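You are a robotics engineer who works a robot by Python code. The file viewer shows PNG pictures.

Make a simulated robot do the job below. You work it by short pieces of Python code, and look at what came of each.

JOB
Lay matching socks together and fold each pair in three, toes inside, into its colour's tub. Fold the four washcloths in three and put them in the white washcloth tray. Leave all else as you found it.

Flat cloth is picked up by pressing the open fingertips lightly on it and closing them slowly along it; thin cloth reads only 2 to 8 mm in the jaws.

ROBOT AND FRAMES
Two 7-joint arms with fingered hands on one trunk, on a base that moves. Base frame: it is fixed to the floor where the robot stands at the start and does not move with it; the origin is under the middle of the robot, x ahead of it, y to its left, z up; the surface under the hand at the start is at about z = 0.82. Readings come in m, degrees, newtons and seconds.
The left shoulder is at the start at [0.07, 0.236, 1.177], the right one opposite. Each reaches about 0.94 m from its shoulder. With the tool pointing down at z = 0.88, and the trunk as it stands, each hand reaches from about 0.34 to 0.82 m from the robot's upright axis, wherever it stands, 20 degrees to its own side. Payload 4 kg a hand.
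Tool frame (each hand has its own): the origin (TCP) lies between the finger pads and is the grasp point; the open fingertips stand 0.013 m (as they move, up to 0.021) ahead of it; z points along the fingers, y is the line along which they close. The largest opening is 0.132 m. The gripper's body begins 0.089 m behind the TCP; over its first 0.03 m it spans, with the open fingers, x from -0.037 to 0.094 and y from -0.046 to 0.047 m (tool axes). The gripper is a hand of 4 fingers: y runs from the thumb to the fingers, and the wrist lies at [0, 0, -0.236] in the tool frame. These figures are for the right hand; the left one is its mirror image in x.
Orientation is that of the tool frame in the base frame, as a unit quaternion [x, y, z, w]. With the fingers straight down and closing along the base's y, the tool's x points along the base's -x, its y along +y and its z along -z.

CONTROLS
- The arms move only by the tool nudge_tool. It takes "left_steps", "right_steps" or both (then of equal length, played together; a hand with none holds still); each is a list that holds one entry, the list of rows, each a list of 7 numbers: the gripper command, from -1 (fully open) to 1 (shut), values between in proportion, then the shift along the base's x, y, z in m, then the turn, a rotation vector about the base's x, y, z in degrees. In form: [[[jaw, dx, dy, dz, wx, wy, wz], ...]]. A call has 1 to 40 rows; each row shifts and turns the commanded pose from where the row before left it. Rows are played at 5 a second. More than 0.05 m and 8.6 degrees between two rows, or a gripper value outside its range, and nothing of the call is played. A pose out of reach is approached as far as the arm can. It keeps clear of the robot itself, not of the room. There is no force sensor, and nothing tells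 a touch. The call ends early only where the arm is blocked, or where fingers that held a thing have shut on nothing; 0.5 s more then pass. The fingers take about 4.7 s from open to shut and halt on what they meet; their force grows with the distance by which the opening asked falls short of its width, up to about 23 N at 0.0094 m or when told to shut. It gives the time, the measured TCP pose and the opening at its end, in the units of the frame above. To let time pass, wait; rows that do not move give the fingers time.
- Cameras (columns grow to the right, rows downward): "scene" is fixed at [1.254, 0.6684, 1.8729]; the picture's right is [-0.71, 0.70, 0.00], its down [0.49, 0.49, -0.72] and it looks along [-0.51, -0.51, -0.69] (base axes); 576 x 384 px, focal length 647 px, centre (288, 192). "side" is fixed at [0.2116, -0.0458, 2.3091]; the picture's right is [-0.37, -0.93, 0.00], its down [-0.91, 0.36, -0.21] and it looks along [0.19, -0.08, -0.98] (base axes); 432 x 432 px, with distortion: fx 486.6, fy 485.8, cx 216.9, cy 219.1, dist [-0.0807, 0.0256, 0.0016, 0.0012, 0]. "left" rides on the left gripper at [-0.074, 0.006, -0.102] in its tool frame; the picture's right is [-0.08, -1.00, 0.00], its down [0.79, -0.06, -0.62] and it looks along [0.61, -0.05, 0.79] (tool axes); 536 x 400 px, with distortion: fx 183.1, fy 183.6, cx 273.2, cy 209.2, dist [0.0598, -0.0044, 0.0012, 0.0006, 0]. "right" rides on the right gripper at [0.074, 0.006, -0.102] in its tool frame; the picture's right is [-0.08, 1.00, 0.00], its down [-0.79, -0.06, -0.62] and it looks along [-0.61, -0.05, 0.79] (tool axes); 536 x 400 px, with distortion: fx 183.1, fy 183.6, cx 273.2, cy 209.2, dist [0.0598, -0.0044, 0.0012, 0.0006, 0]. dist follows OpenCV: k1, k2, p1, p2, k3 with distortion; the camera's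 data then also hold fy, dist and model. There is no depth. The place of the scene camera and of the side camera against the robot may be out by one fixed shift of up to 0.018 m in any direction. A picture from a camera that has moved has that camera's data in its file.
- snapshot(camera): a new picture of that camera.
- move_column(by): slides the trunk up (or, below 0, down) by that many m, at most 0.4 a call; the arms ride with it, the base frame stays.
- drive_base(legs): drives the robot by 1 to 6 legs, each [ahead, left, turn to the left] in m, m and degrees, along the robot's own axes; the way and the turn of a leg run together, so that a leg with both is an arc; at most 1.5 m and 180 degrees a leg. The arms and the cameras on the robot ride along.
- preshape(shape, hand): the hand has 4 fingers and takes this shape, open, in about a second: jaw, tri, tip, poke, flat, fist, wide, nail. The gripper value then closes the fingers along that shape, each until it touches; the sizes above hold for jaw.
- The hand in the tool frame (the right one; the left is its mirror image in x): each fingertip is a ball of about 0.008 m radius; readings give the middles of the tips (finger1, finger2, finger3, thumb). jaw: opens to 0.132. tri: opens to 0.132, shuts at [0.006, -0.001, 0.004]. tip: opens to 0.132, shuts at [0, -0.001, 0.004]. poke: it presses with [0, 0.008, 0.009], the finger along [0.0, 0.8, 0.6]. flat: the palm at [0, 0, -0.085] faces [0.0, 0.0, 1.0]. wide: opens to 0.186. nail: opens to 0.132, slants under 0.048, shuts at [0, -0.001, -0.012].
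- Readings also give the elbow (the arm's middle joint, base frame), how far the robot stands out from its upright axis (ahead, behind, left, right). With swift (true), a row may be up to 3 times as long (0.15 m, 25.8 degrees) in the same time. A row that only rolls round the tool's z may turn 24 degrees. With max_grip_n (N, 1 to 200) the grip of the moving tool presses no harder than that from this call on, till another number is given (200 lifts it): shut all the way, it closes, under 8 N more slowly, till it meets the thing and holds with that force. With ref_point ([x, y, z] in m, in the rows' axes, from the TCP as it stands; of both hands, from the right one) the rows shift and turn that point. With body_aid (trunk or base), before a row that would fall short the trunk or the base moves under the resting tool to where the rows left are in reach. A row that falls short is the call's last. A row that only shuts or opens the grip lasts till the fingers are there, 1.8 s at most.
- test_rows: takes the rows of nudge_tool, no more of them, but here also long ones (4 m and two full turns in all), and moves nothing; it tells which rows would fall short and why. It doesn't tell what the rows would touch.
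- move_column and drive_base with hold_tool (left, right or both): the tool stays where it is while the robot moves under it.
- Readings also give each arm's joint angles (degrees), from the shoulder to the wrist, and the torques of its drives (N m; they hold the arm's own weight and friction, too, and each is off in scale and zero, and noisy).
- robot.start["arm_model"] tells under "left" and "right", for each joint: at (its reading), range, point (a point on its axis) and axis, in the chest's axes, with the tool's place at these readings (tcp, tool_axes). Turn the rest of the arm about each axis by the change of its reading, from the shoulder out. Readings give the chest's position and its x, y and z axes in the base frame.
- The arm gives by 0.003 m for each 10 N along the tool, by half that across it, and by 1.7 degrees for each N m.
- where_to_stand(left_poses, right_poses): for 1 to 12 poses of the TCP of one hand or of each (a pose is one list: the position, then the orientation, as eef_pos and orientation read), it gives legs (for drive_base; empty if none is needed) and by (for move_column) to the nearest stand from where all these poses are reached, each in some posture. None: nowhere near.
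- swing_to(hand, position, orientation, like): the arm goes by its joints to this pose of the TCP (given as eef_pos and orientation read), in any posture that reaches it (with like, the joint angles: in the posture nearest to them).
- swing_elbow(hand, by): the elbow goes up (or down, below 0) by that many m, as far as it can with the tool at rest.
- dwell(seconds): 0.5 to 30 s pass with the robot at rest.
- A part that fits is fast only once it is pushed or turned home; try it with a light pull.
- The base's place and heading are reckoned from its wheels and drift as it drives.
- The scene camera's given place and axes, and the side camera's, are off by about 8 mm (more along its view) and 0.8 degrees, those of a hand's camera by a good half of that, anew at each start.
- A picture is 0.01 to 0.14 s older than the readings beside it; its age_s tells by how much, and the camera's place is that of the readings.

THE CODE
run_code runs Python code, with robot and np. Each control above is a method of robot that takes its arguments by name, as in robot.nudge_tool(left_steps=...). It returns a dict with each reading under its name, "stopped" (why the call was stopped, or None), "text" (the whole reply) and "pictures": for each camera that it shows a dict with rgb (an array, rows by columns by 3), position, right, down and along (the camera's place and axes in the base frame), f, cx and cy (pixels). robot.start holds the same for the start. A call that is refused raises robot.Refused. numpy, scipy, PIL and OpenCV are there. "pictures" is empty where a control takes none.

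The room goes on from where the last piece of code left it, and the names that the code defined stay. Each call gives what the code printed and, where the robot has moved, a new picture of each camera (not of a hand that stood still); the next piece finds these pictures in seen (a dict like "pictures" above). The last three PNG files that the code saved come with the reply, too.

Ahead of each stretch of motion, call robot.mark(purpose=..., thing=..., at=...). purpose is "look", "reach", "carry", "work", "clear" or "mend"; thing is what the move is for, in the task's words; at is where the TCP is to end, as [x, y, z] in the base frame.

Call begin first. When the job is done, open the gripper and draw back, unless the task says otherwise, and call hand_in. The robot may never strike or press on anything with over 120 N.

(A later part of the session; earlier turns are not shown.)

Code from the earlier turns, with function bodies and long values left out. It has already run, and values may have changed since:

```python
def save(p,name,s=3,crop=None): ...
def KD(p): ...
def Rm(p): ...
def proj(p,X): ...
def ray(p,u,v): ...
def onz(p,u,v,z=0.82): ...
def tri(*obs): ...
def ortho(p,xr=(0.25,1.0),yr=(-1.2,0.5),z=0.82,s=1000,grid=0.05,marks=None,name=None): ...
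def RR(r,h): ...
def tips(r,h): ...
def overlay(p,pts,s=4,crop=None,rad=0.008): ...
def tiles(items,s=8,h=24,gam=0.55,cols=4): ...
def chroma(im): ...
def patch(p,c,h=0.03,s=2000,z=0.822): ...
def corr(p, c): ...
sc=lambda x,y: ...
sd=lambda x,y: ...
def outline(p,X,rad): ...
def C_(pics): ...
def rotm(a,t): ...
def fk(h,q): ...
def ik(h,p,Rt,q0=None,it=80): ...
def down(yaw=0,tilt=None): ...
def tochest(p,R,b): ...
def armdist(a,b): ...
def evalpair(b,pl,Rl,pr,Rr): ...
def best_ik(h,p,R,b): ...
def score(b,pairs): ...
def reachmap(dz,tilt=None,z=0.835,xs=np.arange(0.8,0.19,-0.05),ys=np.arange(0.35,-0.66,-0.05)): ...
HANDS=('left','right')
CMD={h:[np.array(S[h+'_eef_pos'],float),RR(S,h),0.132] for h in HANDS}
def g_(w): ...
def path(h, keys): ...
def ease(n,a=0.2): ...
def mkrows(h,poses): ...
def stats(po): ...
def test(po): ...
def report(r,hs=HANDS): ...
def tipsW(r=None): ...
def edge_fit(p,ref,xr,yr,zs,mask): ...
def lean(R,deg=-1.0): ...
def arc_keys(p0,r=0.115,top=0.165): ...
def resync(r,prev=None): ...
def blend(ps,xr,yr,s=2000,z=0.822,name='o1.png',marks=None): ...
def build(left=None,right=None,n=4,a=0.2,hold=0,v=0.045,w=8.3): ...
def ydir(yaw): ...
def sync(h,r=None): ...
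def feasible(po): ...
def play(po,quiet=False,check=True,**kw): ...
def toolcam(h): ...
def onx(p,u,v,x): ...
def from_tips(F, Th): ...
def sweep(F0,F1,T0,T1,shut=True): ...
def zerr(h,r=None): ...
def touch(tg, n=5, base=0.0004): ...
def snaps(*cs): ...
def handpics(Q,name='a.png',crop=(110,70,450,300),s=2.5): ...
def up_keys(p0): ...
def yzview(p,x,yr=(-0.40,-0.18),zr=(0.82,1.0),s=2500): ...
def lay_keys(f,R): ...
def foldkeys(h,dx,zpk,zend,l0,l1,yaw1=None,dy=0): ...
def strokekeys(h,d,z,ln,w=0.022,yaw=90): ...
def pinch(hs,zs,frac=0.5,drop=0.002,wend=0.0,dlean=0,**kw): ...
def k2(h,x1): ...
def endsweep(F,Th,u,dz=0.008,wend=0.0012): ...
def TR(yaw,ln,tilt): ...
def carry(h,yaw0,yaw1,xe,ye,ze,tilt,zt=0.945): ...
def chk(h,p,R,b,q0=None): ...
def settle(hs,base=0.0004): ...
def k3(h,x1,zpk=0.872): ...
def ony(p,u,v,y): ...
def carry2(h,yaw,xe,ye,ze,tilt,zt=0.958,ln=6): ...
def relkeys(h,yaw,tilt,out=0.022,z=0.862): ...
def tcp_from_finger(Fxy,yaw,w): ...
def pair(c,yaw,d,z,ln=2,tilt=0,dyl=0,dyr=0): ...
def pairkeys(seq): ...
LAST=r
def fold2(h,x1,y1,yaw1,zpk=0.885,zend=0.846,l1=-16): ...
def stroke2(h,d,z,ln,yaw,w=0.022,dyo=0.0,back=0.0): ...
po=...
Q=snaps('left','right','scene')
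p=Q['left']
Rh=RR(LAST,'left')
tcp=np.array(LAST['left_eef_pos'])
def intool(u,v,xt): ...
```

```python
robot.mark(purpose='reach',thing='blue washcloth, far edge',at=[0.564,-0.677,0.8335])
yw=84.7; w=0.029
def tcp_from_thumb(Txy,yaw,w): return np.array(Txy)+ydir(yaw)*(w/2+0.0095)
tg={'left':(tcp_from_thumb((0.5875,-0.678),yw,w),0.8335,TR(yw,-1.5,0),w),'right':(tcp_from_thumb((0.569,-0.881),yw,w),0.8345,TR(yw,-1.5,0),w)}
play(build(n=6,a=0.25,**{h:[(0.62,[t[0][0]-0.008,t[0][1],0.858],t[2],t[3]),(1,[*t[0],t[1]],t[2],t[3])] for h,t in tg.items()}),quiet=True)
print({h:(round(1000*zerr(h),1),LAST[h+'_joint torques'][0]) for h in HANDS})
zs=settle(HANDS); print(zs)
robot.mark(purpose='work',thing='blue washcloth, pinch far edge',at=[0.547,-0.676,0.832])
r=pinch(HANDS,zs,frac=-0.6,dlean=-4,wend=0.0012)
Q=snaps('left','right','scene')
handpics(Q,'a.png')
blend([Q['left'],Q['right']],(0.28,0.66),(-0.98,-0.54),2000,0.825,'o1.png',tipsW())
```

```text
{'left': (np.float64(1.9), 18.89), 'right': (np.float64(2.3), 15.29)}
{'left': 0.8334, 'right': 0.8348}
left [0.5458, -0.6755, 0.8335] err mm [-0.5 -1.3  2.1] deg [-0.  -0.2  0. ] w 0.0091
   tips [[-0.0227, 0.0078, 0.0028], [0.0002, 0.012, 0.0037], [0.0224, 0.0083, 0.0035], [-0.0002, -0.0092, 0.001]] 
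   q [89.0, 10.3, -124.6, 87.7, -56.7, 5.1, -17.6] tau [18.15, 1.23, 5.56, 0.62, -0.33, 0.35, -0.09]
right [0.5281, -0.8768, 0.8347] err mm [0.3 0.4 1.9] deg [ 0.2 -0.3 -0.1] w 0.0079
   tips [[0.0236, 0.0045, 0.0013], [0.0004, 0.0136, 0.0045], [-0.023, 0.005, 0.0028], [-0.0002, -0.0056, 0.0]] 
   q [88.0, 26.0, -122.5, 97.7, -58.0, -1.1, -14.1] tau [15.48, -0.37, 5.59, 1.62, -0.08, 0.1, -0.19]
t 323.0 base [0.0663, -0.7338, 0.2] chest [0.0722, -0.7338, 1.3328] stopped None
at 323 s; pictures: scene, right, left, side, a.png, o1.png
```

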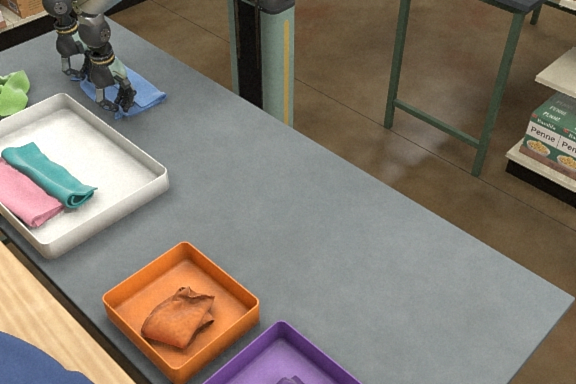

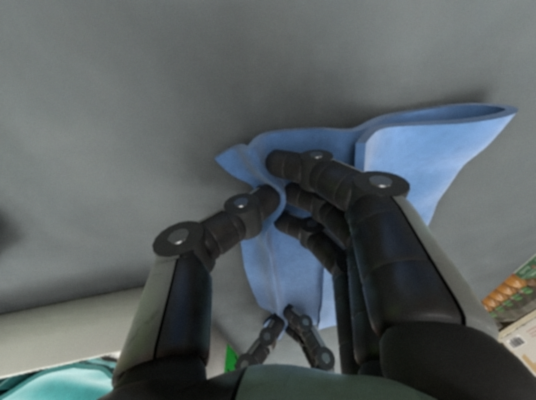

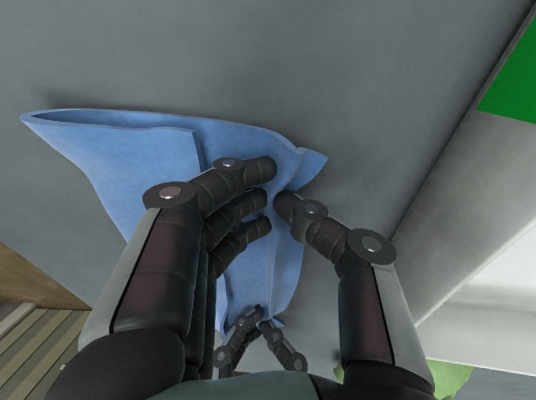

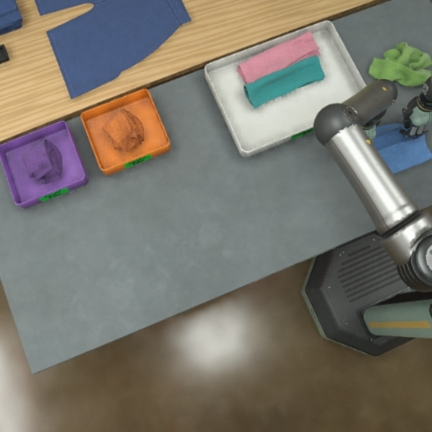

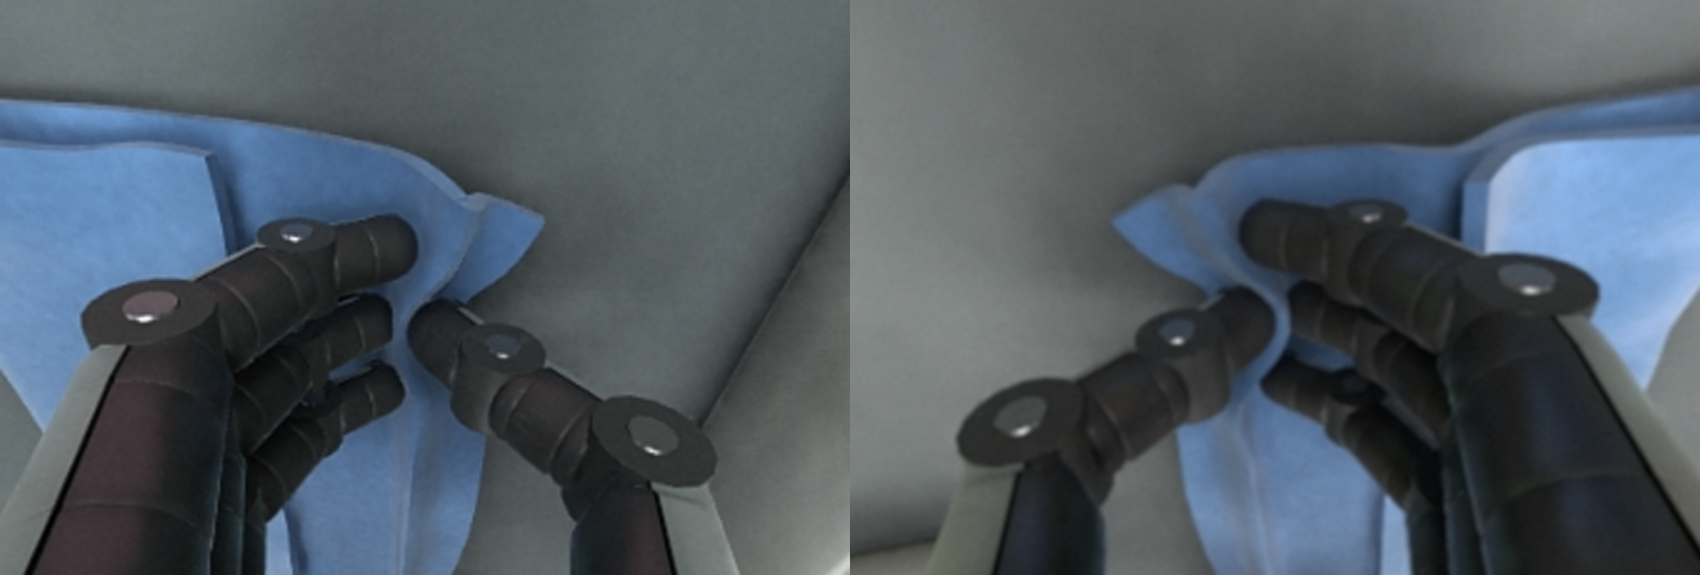

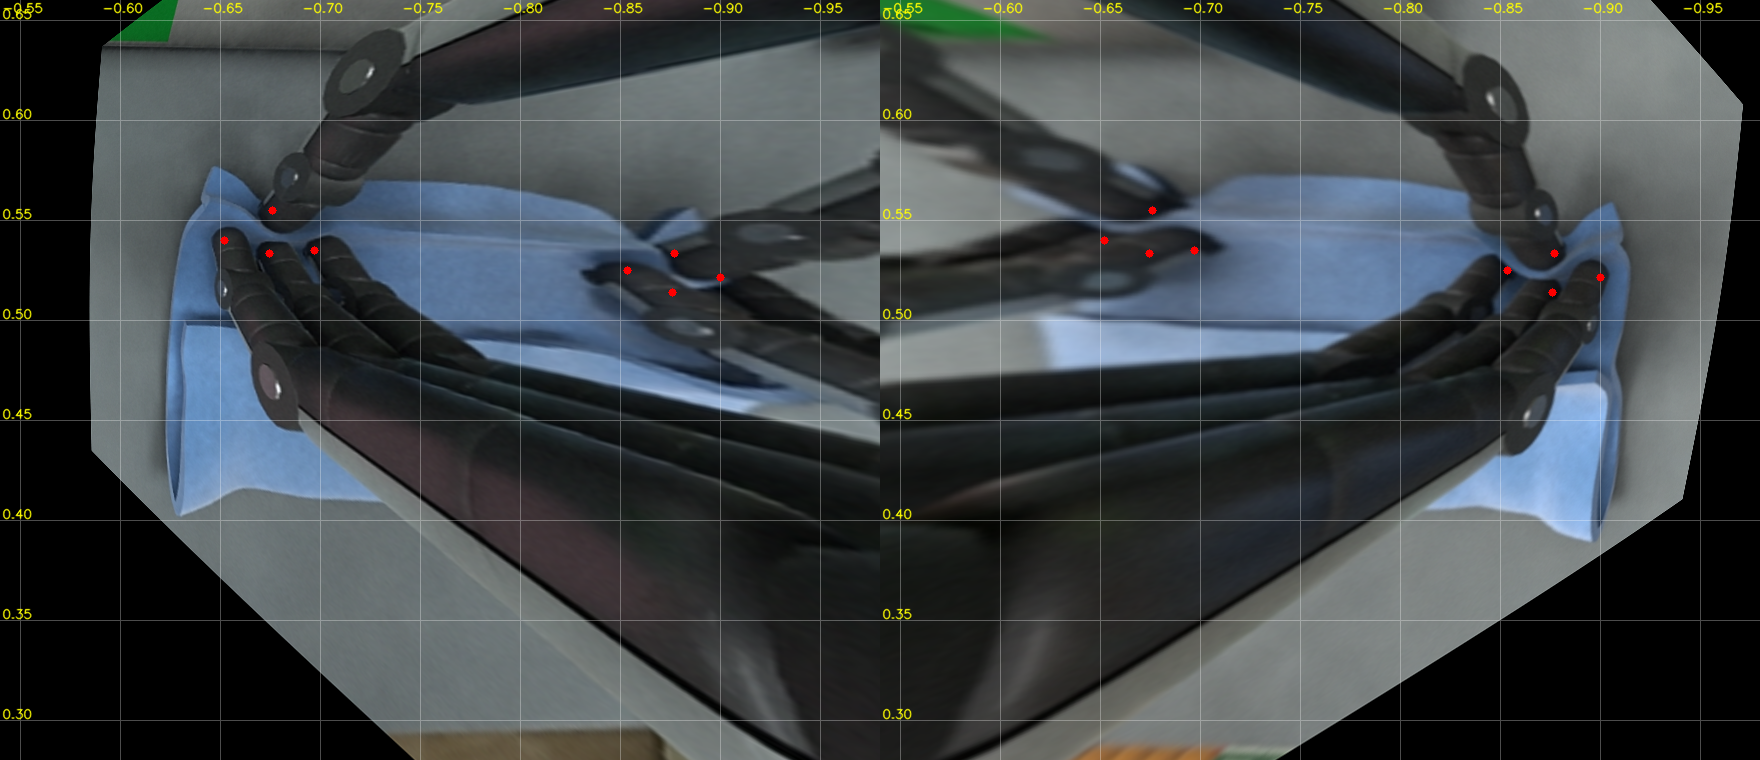

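```python
robot.mark(purpose='work',thing='blue washcloth, second fold',at=[0.455,-0.668,0.849])
def k4(h,x1,yaw,zpk=0.876,zend=0.849,l1=15):
    p=CMD[h][0]; dx=x1-p[0]; t=-np.cos(np.radians(yaw))/np.sin(np.radians(yaw))
    P=lambda f,z:[p[0]+f*dx,p[1]+f*dx*t,z]
    return [(0.2,P(0.06,p[2]+0.55*(zpk-p[2])),TR(yaw,0,0),None),(0.48,P(0.38,zpk),TR(yaw,7,0),None),(0.78,P(0.8,zpk-0.009),TR(yaw,l1-2,0),None),(1,P(1,zend),TR(yaw,l1,0),None)]
r=play(build(n=9,a=0.2,left=k4('left',0.455,yw),right=k4('right',0.434,yw,zend=0.850)))
Q=snaps('left','right'); handpics(Q,'b.png')
ks={}
for h in HANDS:
    t=tips(LAST,h); F=t[1].copy(); e=-np.r_[ydir(yw),0]
    F1=F-0.008*e; F1[2]=0.846; T1=F+0.058*e; T1[2]=0.863
    p,R,w=from_tips(F1,T1); print(h,F,p,w)
    ks[h]=[(1,p,R,w)]
r=play(build(n=8,a=0.05,hold=2,**ks))
Q=snaps('left','right','scene')
handpics(Q,'a.png')
blend([Q['left'],Q['right']],(0.28,0.66),(-0.98,-0.54),2000,0.835,'o1.png',tipsW())
```

```text
left [0.4545, -0.6669, 0.8499] err mm [-0.5 -1.2  0.9] deg [-0.  -0.1 -0.3] w 0.0069
   tips [[-0.0234, 0.0064, 0.0029], [-0.0003, 0.0119, 0.0048], [0.0225, 0.0072, 0.003], [-0.0002, -0.0092, 0.001]] 
   q [90.0, 12.5, -128.4, 120.5, -57.8, -33.6, 7.7] tau [16.7, 1.14, 5.77, 2.07, -0.42, -0.04, -0.11]
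right [0.4333, -0.8688, 0.8498] err mm [-0.7 -0.3 -0.2] deg [-0.  -0.1 -0.3] w 0.0056
   tips [[0.0234, 0.0017, 0.0004], [0.0004, 0.0136, 0.0045], [-0.0231, 0.0044, 0.0029], [-0.0002, -0.0056, 0.0]] 
   q [86.4, 23.9, -127.3, 127.2, -63.5, -40.0, 15.2] tau [13.6, 0.14, 5.2, 2.97, -0.48, -0.2, -0.11]
t 325.2 base [0.0663, -0.7338, 0.2] chest [0.072, -0.7336, 1.333] stopped None
left [ 0.44433255 -0.66560868  0.84217371] [ 0.46757775 -0.66776507  0.85837688] 0.05065423684555498
right [ 0.42135323 -0.86803873  0.84192185] [ 0.44459843 -0.87019512  0.85837688] 0.05065423684555498
left [0.467, -0.6681, 0.8591] err mm [-0.6 -0.3  0.7] deg [-0.1  0.3 -0.3] w 0.0503
   tips [[-0.0233, 0.0324, 0.0047], [-0.0004, 0.0334, 0.0052], [0.023, 0.0325, 0.0058], [-0.0003, -0.0353, 0.004]] 
   q [91.6, 14.0, -126.7, 118.9, -57.6, -28.2, 4.6] tau [17.36, 0.8, 6.98, 2.09, 0.1, -0.2, -0.06]
right [0.4434, -0.8706, 0.858] err mm [-1.2 -0.4 -0.4] deg [ 0.2 -0.1 -0.1] w 0.0492
   tips [[0.0239, 0.033, 0.0049], [0.0006, 0.0337, 0.0052], [-0.0237, 0.0333, 0.005], [-0.0002, -0.0339, 0.004]] 
   q [88.1, 26.3, -125.9, 126.3, -62.4, -35.2, 11.2] tau [13.77, -0.09, 6.52, 3.06, 0.04, -0.45, -0.21]
t 327.5 base [0.0662, -0.7338, 0.2] chest [0.0721, -0.7335, 1.333] stopped None
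at 328 s; pictures: scene, right, left, side, b.png, a.png, o1.png
```

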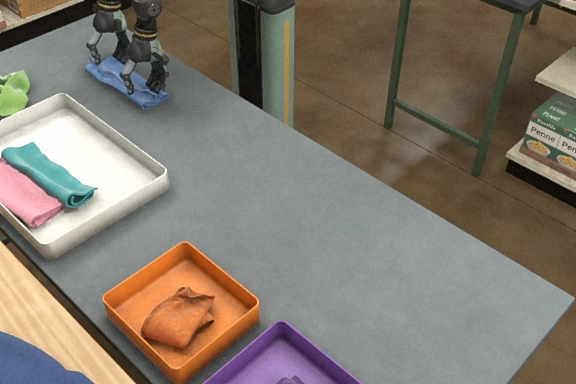

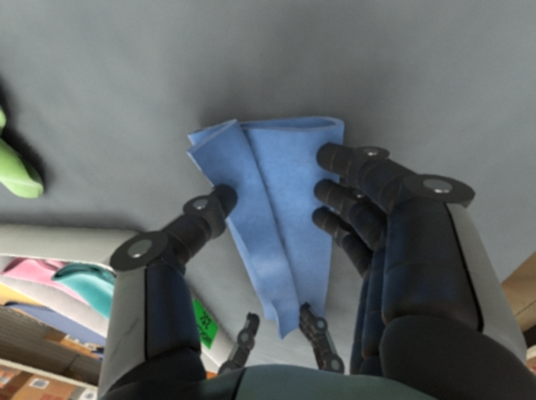

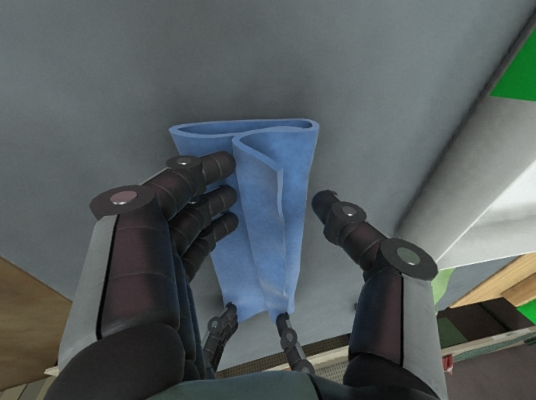

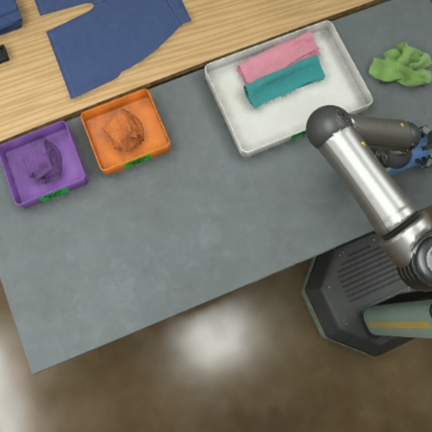

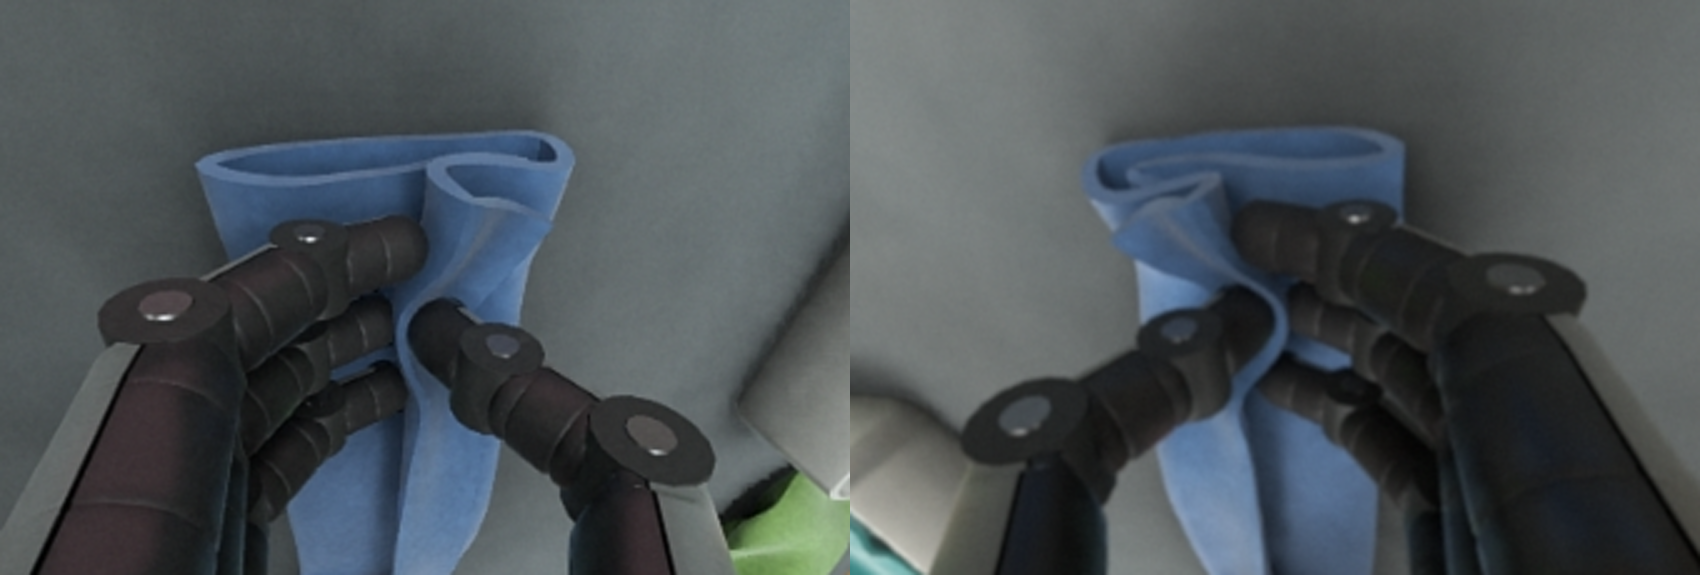

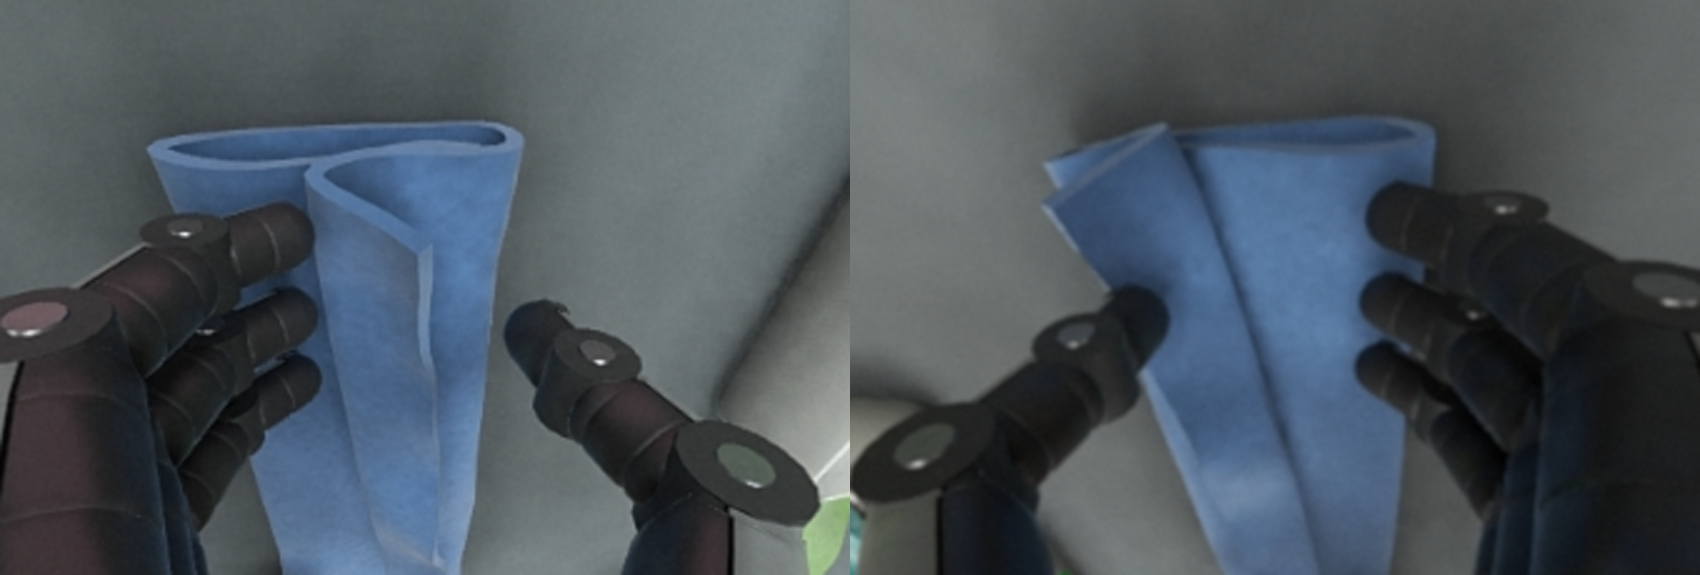

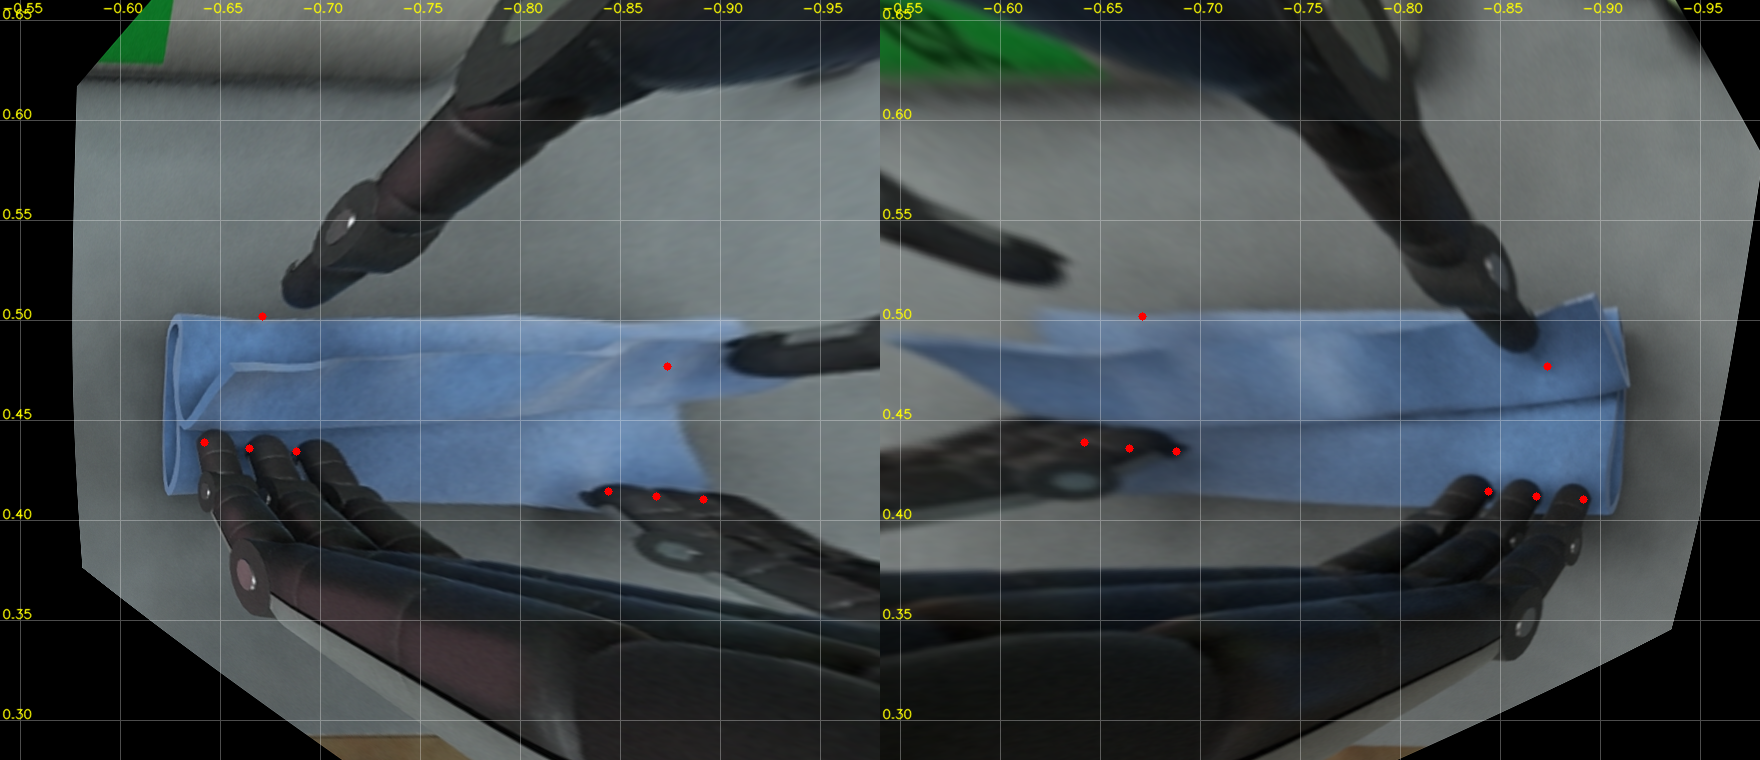

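```python
def FT(F,T): return from_tips(np.array(F,float),np.array(T,float))
kr=[(0.45,*FT((0.424,-0.870,0.860),(0.497,-0.876,0.883))),(0.75,*FT((0.444,-0.872,0.864),(0.523,-0.878,0.868))),(1,*FT((0.444,-0.872,0.856),(0.523,-0.878,0.851)))]
# keep the fingers ahead of the crease
kr=[(0.45,*FT((0.420,-0.870,0.858),(0.497,-0.876,0.883))),(0.75,*FT((0.428,-0.872,0.855),(0.523,-0.878,0.870))),(1,*FT((0.428,-0.872,0.848),(0.523,-0.878,0.852)))]
kl=[(1,*FT((0.425,-0.660,0.848),(0.500,-0.664,0.853)))]
r=play(build(n=8,a=0.15,left=kl,right=kr))
Q=snaps('left','right','scene')
handpics(Q,'a.png')
blend([Q['left'],Q['right']],(0.33,0.58),(-0.98,-0.54),2000,0.84,'o1.png',tipsW())
```

```text
left [0.461, -0.6612, 0.8546] err mm [-0.6  0.8 -0. ] deg [-0.3 -0.2 -0. ] w 0.0566
   tips [[-0.0224, 0.0358, 0.0047], [0.0003, 0.0361, 0.0048], [0.0223, 0.0357, 0.0049], [-0.0004, -0.0381, 0.0027]] 
   q [92.3, 15.8, -125.9, 114.2, -56.3, -14.6, 1.1] tau [17.66, 1.04, 7.15, 1.65, 0.17, -0.06, -0.1]
right [0.474, -0.8753, 0.8537] err mm [-0.7 -0.4 -0.4] deg [ 0.1 -0.2 -0. ] w 0.0769
   tips [[0.0221, 0.0471, 0.0042], [0.0005, 0.0467, 0.0054], [-0.0224, 0.0469, 0.0047], [-0.0006, -0.0471, 0.0043]] 
   q [90.0, 29.4, -123.5, 115.4, -58.9, -15.4, -4.2] tau [15.49, -0.22, 7.49, 2.31, 0.08, -0.25, -0.1]
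t 330.5 base [0.0662, -0.7338, 0.2] chest [0.0723, -0.7337, 1.3319] stopped None
at 331 s; pictures: scene, right, left, side, a.png, o1.png
```

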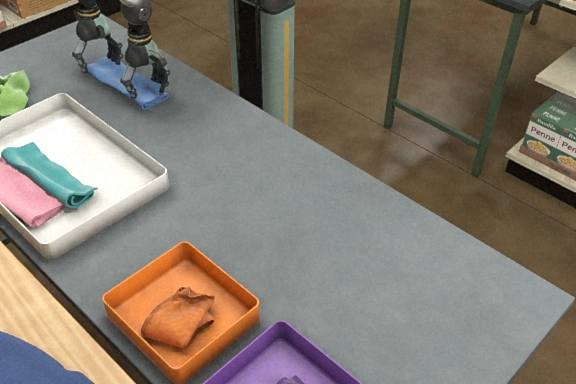

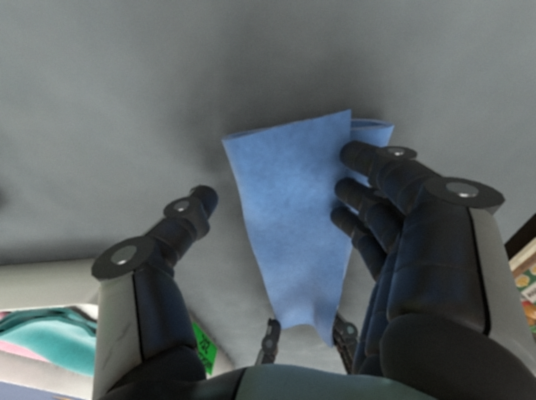

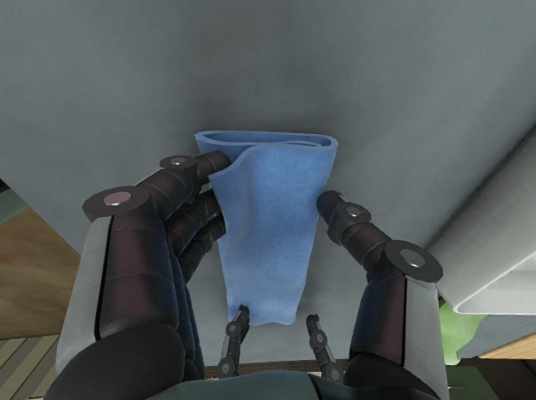

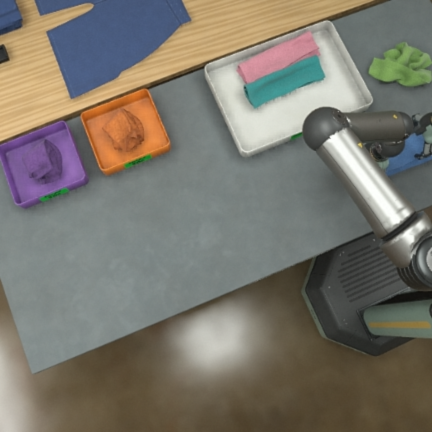

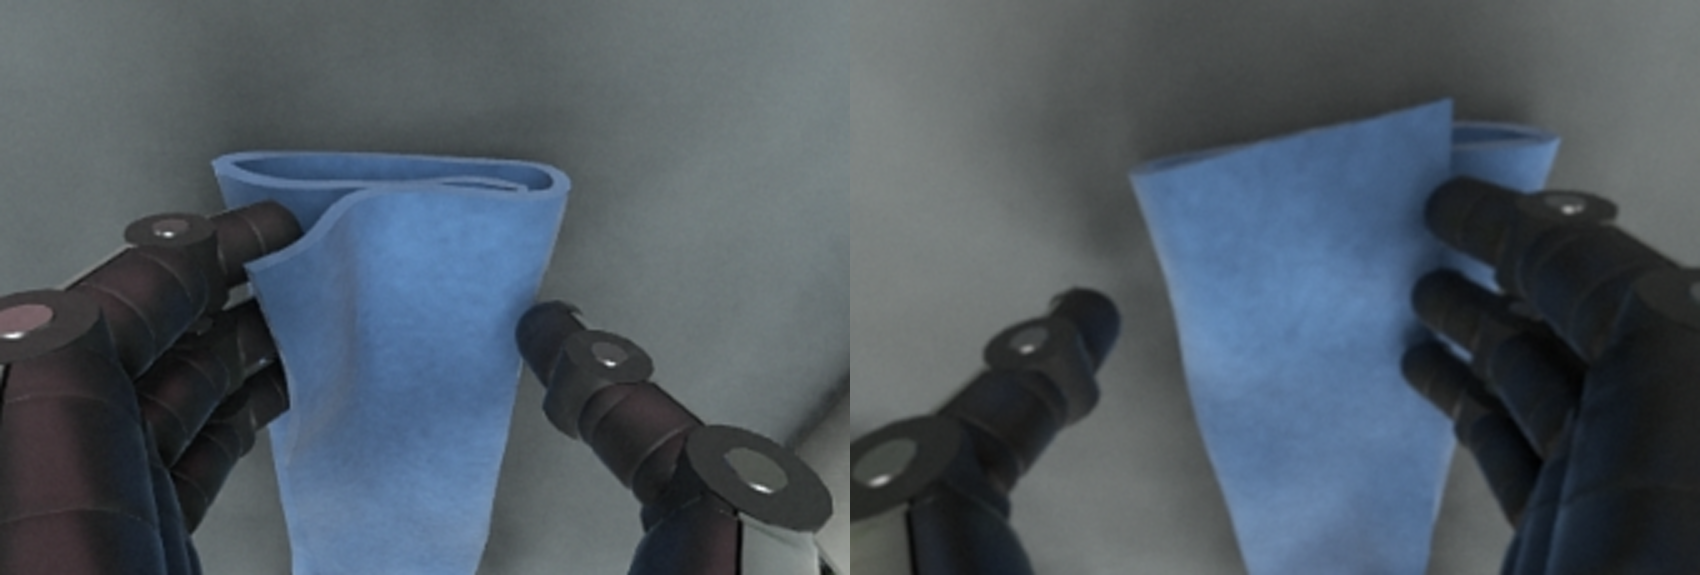

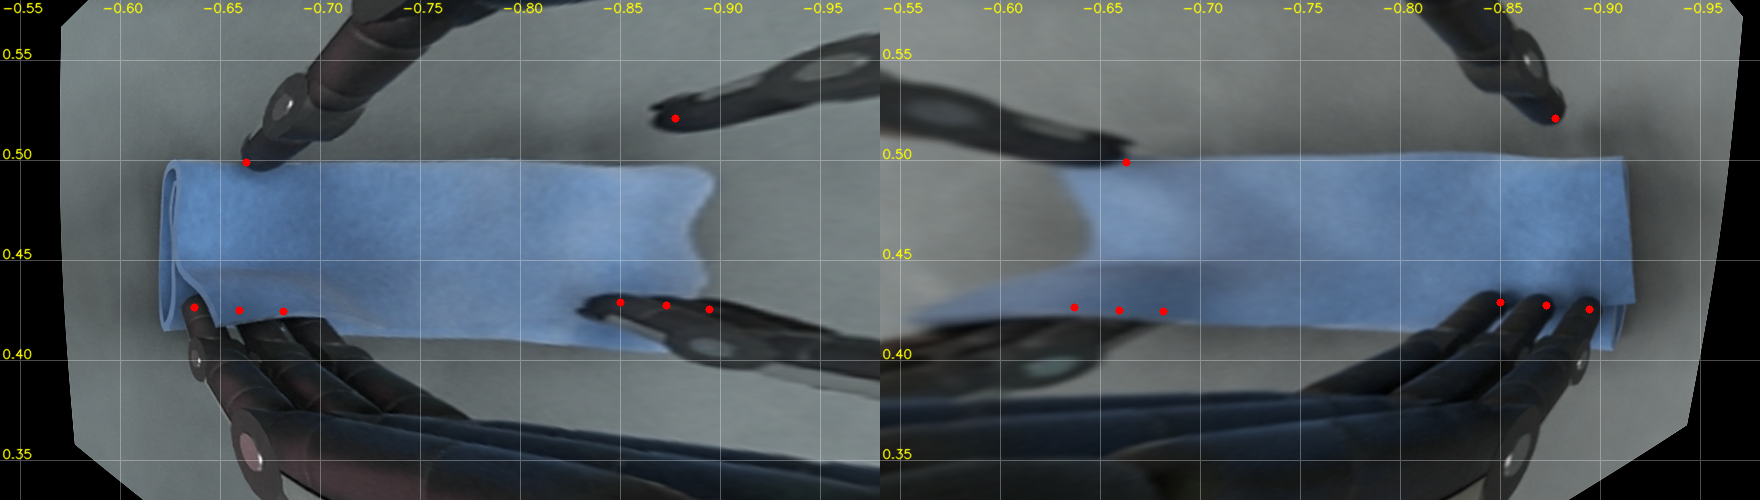

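```python
robot.mark(purpose='reach',thing='blue washcloth, strip ends',at=[0.455,-0.635,0.875])
pl,Rl,wl=FT((0.390,-0.657,0.850),(0.466,-0.664,0.866))
kl=[(0.25,pl,Rl,wl),(0.45,pl+[0.004,0.004,0.026],TR(68,10,0),0.05),(1,[0.452,-0.636,0.878],TR(4,10,0),0.036)]
pr=CMD['right'][0]
kr=[(0.2,pr+[-0.003,0,0.024],TR(97,5,0),0.066),(1,[0.452,-0.898,0.879],TR(176,10,0),0.036)]
po=build(n=13,a=0.12,left=kl,right=kr); stats(po)
r=play(po)
Q=snaps('left','right','scene')
handpics(Q,'a.png',(60,60,480,330),2.2)
blend([Q['left'],Q['right']],(0.33,0.58),(-0.98,-0.54),2000,0.832,'o1.png',tipsW())
```

```text
left 16 rows, max step 0.012 m 8.3 deg
right 16 rows, max step 0.010 m 7.0 deg
left [0.452, -0.6355, 0.8782] err mm [0.  0.5 0.2] deg [-0.2  0.2 -0.2] w 0.0369
   tips [[-0.0227, 0.0263, 0.0051], [-0.0004, 0.0275, 0.0052], [0.023, 0.0274, 0.0064], [0.0003, -0.029, 0.0034]] 
   q [94.8, 31.1, -126.5, 121.9, -47.7, -13.2, -93.1] tau [17.2, 0.72, 7.12, 2.3, 0.55, -0.04, -0.04]
right [0.4513, -0.8984, 0.8785] err mm [-0.7 -0.4 -0.5] deg [-0.   0.2 -0. ] w 0.0369
   tips [[0.0227, 0.0266, 0.0047], [0.0003, 0.0257, 0.0051], [-0.0237, 0.0263, 0.005], [0.0006, -0.0267, 0.0033]] 
   q [92.8, 45.0, -124.5, 124.0, -51.0, -13.4, -104.3] tau [13.62, -1.27, 7.13, 2.51, 0.41, -0.21, -0.12]
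t 334.1 base [0.0662, -0.7338, 0.2] chest [0.0721, -0.7337, 1.3305] stopped None
at 334 s; pictures: scene, right, left, side, a.png, o1.png
```

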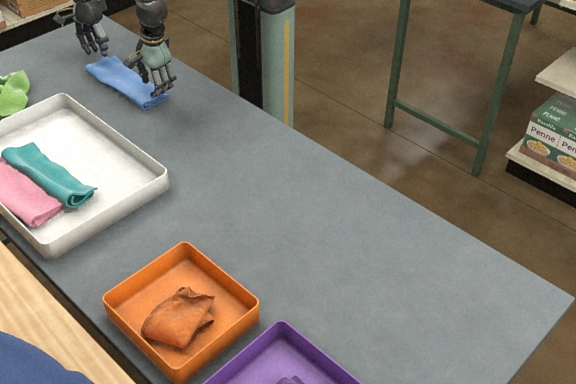

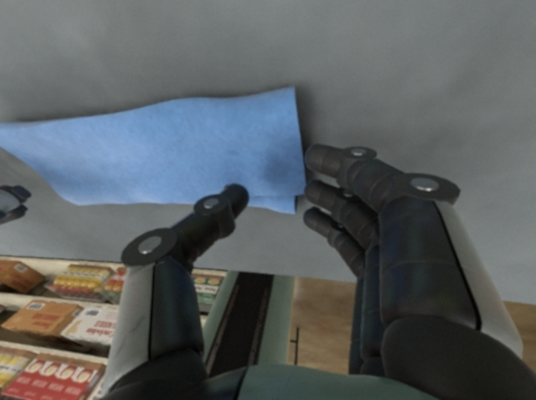

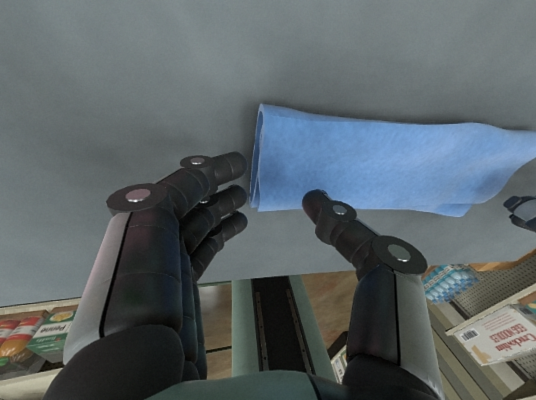

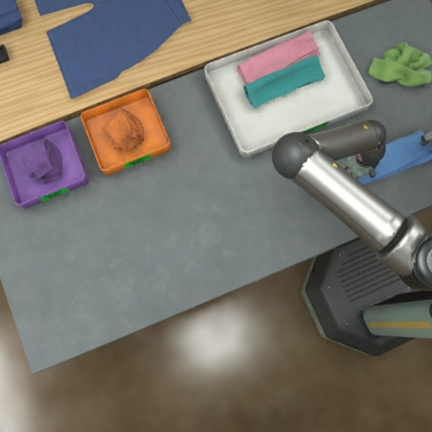

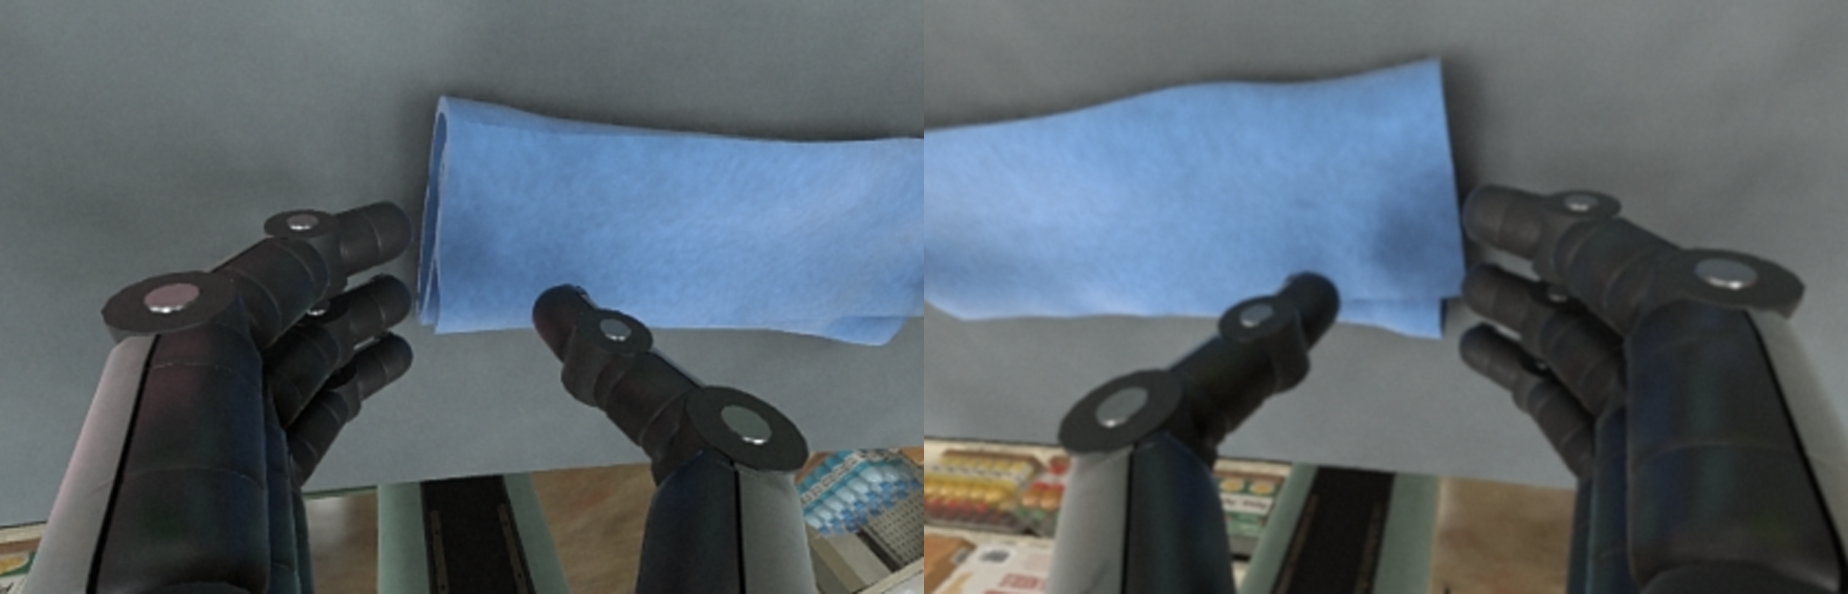

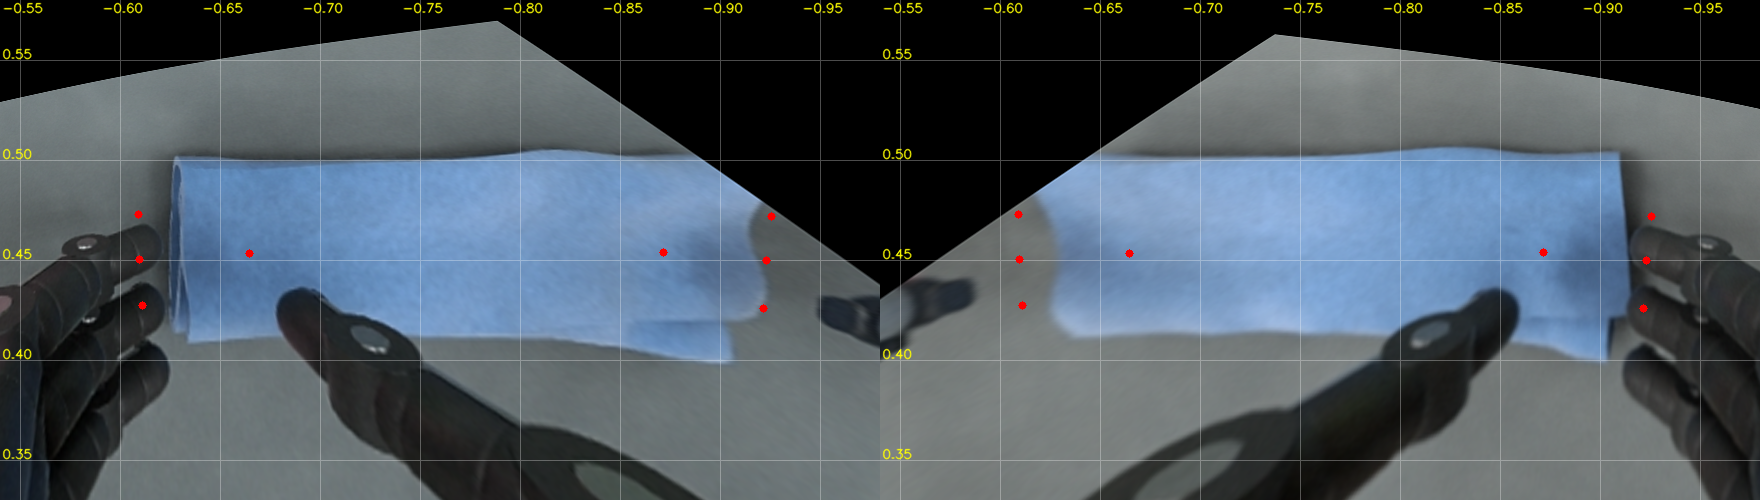

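```python
robot.mark(purpose='reach',thing='blue washcloth, strip ends',at=[0.456,-0.64,0.835])
E={'left':(np.array([0.456,-0.614,0.8255]),np.array([0.456,-0.665,0.8365]),np.array([0,1.0])),
   'right':(np.array([0.457,-0.9245,0.8272]),np.array([0.457,-0.872,0.8382]),np.array([0,-1.0]))}
ks={}
for h,(F,T,u) in E.items():
    p,R,w=from_tips(F,T); ks[h]=[(0.5,p+[0,0,0.018],R,w),(1,p,R,w)]
r=play(build(n=5,a=0.2,**ks),quiet=True); print({h:round(1000*zerr(h),1) for h in HANDS})
robot.mark(purpose='work',thing='blue washcloth, clamp the ends',at=[0.456,-0.655,0.834])
r=play(build(n=9,a=0,hold=2,**{h:endsweep(*E[h]) for h in HANDS}))
Q=snaps('left','right','scene')
handpics(Q,'a.png')
```

```text
{'left': np.float64(1.5), 'right': np.float64(1.1)}
left [0.4554, -0.6529, 0.8342] err mm [-0.6  0.8  1.8] deg [-0.   0.5 -0.1] w 0.0119
   tips [[-0.0229, 0.0083, 0.0028], [0.0002, 0.013, 0.0042], [0.0229, 0.0087, 0.003], [0.0005, -0.0113, 0.001]] 
   q [83.9, 37.6, -124.7, 115.2, -35.9, -12.5, -112.7] tau [14.94, 0.85, 6.55, 2.45, 0.93, 0.08, -0.17]
right [0.4565, -0.8841, 0.837] err mm [-0.5 -0.8  2.9] deg [-0.1 -0.1  0.1] w 0.0098
   tips [[0.023, 0.0061, 0.0036], [-0.0004, 0.0156, 0.0054], [-0.0235, 0.0072, 0.0022], [-0.0007, -0.0045, -0.0012]] 
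   q [84.5, 49.5, -125.2, 116.9, -36.7, -9.6, -122.6] tau [11.15, -0.64, 5.29, 2.49, 0.86, -0.14, -0.13]
t 337.9 base [0.0662, -0.7338, 0.2] chest [0.0705, -0.7337, 1.3314] stopped None
at 338 s; pictures: scene, right, left, side, a.png
```

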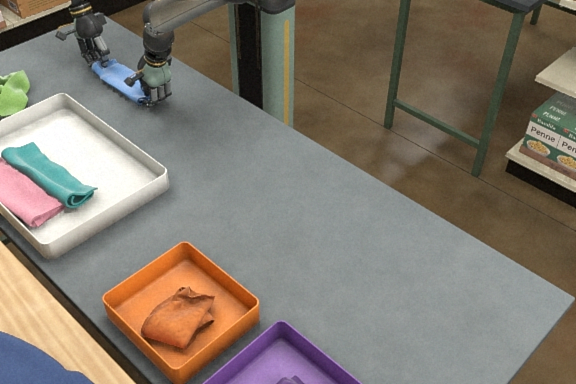

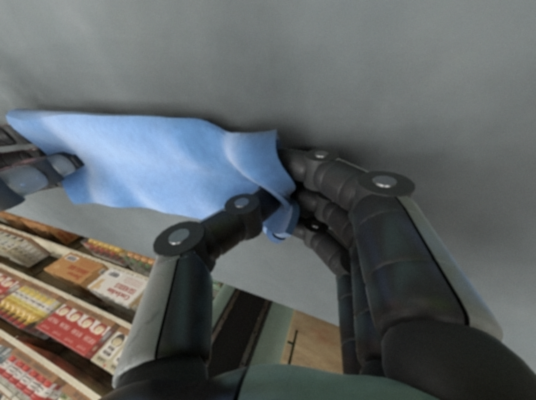

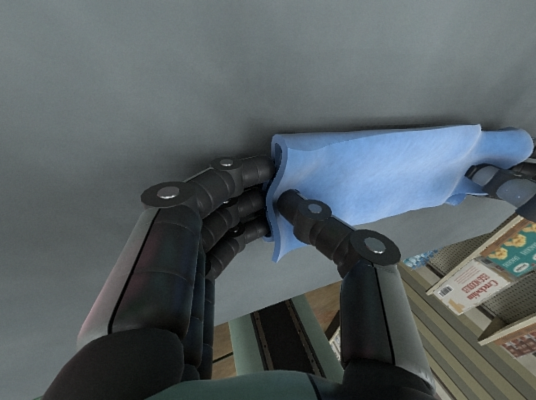

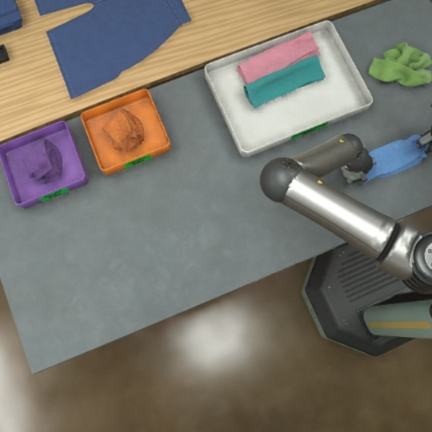

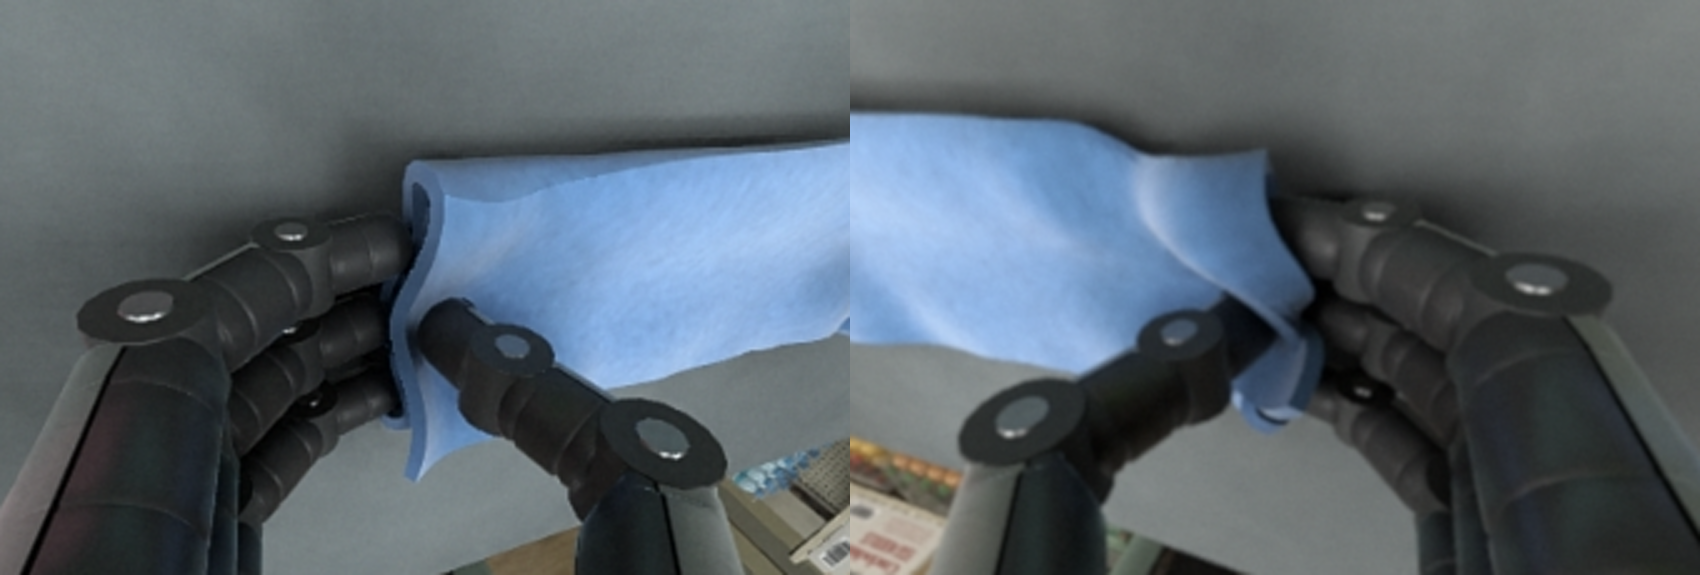

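```python
robot.mark(purpose='carry',thing='blue washcloth to the white tray',at=[0.75,-0.455,0.86])
def carry3(h,yaw,xe,ye,ze,tilt,zt=0.955,ln=7):
    p=CMD[h][0]
    return [(0.3,[p[0]+0.12*(xe-p[0]),p[1]+0.14*(ye-p[1]),0.92],TR(yaw,15,0.1*tilt),None),(0.66,[p[0]+0.62*(xe-p[0]),p[1]+0.68*(ye-p[1]),zt],TR(yaw,10,0.6*tilt),None),(1,[xe,ye,ze],TR(yaw,ln,tilt),None)]
po=build(n=14,a=0.2,left=carry3('left',1,0.742,-0.453,0.918,11),right=carry3('right',181,0.748,-0.684,0.919,11))
r=play(po)
Q=snaps('left','right','scene','side')
handpics(Q,'a.png',(60,20,480,330),2.2); blend([Q['left'],Q['right']],(0.60,0.92),(-0.82,-0.32),1800,0.84,'o1.png',tipsW()); save(Q['scene'],'b.png',7,(0,90,180,260))
```

```text
left [0.7418, -0.4521, 0.9185] err mm [-0.2  0.9  0.5] deg [-0.   0.4 -0.2] w 0.006
   tips [[-0.0232, 0.0043, 0.0026], [0.0007, 0.0126, 0.0067], [0.0231, 0.0061, 0.0033], [-0.0004, -0.0074, 0.001]] 
   q [97.6, 34.5, -127.1, 72.9, -46.7, 13.0, -136.2] tau [22.99, -0.59, 7.76, -2.23, 0.47, -0.02, -0.11]
right [0.7472, -0.6836, 0.919] err mm [-0.8  0.4  0. ] deg [-0.1 -0.1 -0.1] w 0.006
   tips [[0.0231, 0.0055, 0.0025], [-0.0001, 0.015, 0.0069], [-0.0226, 0.0053, 0.0024], [0.0001, -0.0045, 0.0006]] 
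   q [91.3, -6.7, -122.0, 50.0, -53.1, 14.3, -117.0] tau [22.0, -0.37, 6.22, -2.34, 0.39, -0.34, -0.18]
t 342.5 base [0.0662, -0.7338, 0.2] chest [0.0735, -0.7317, 1.3316] stopped None
at 345 s; pictures: scene, right, left, side, a.png, o1.png, b.png
```

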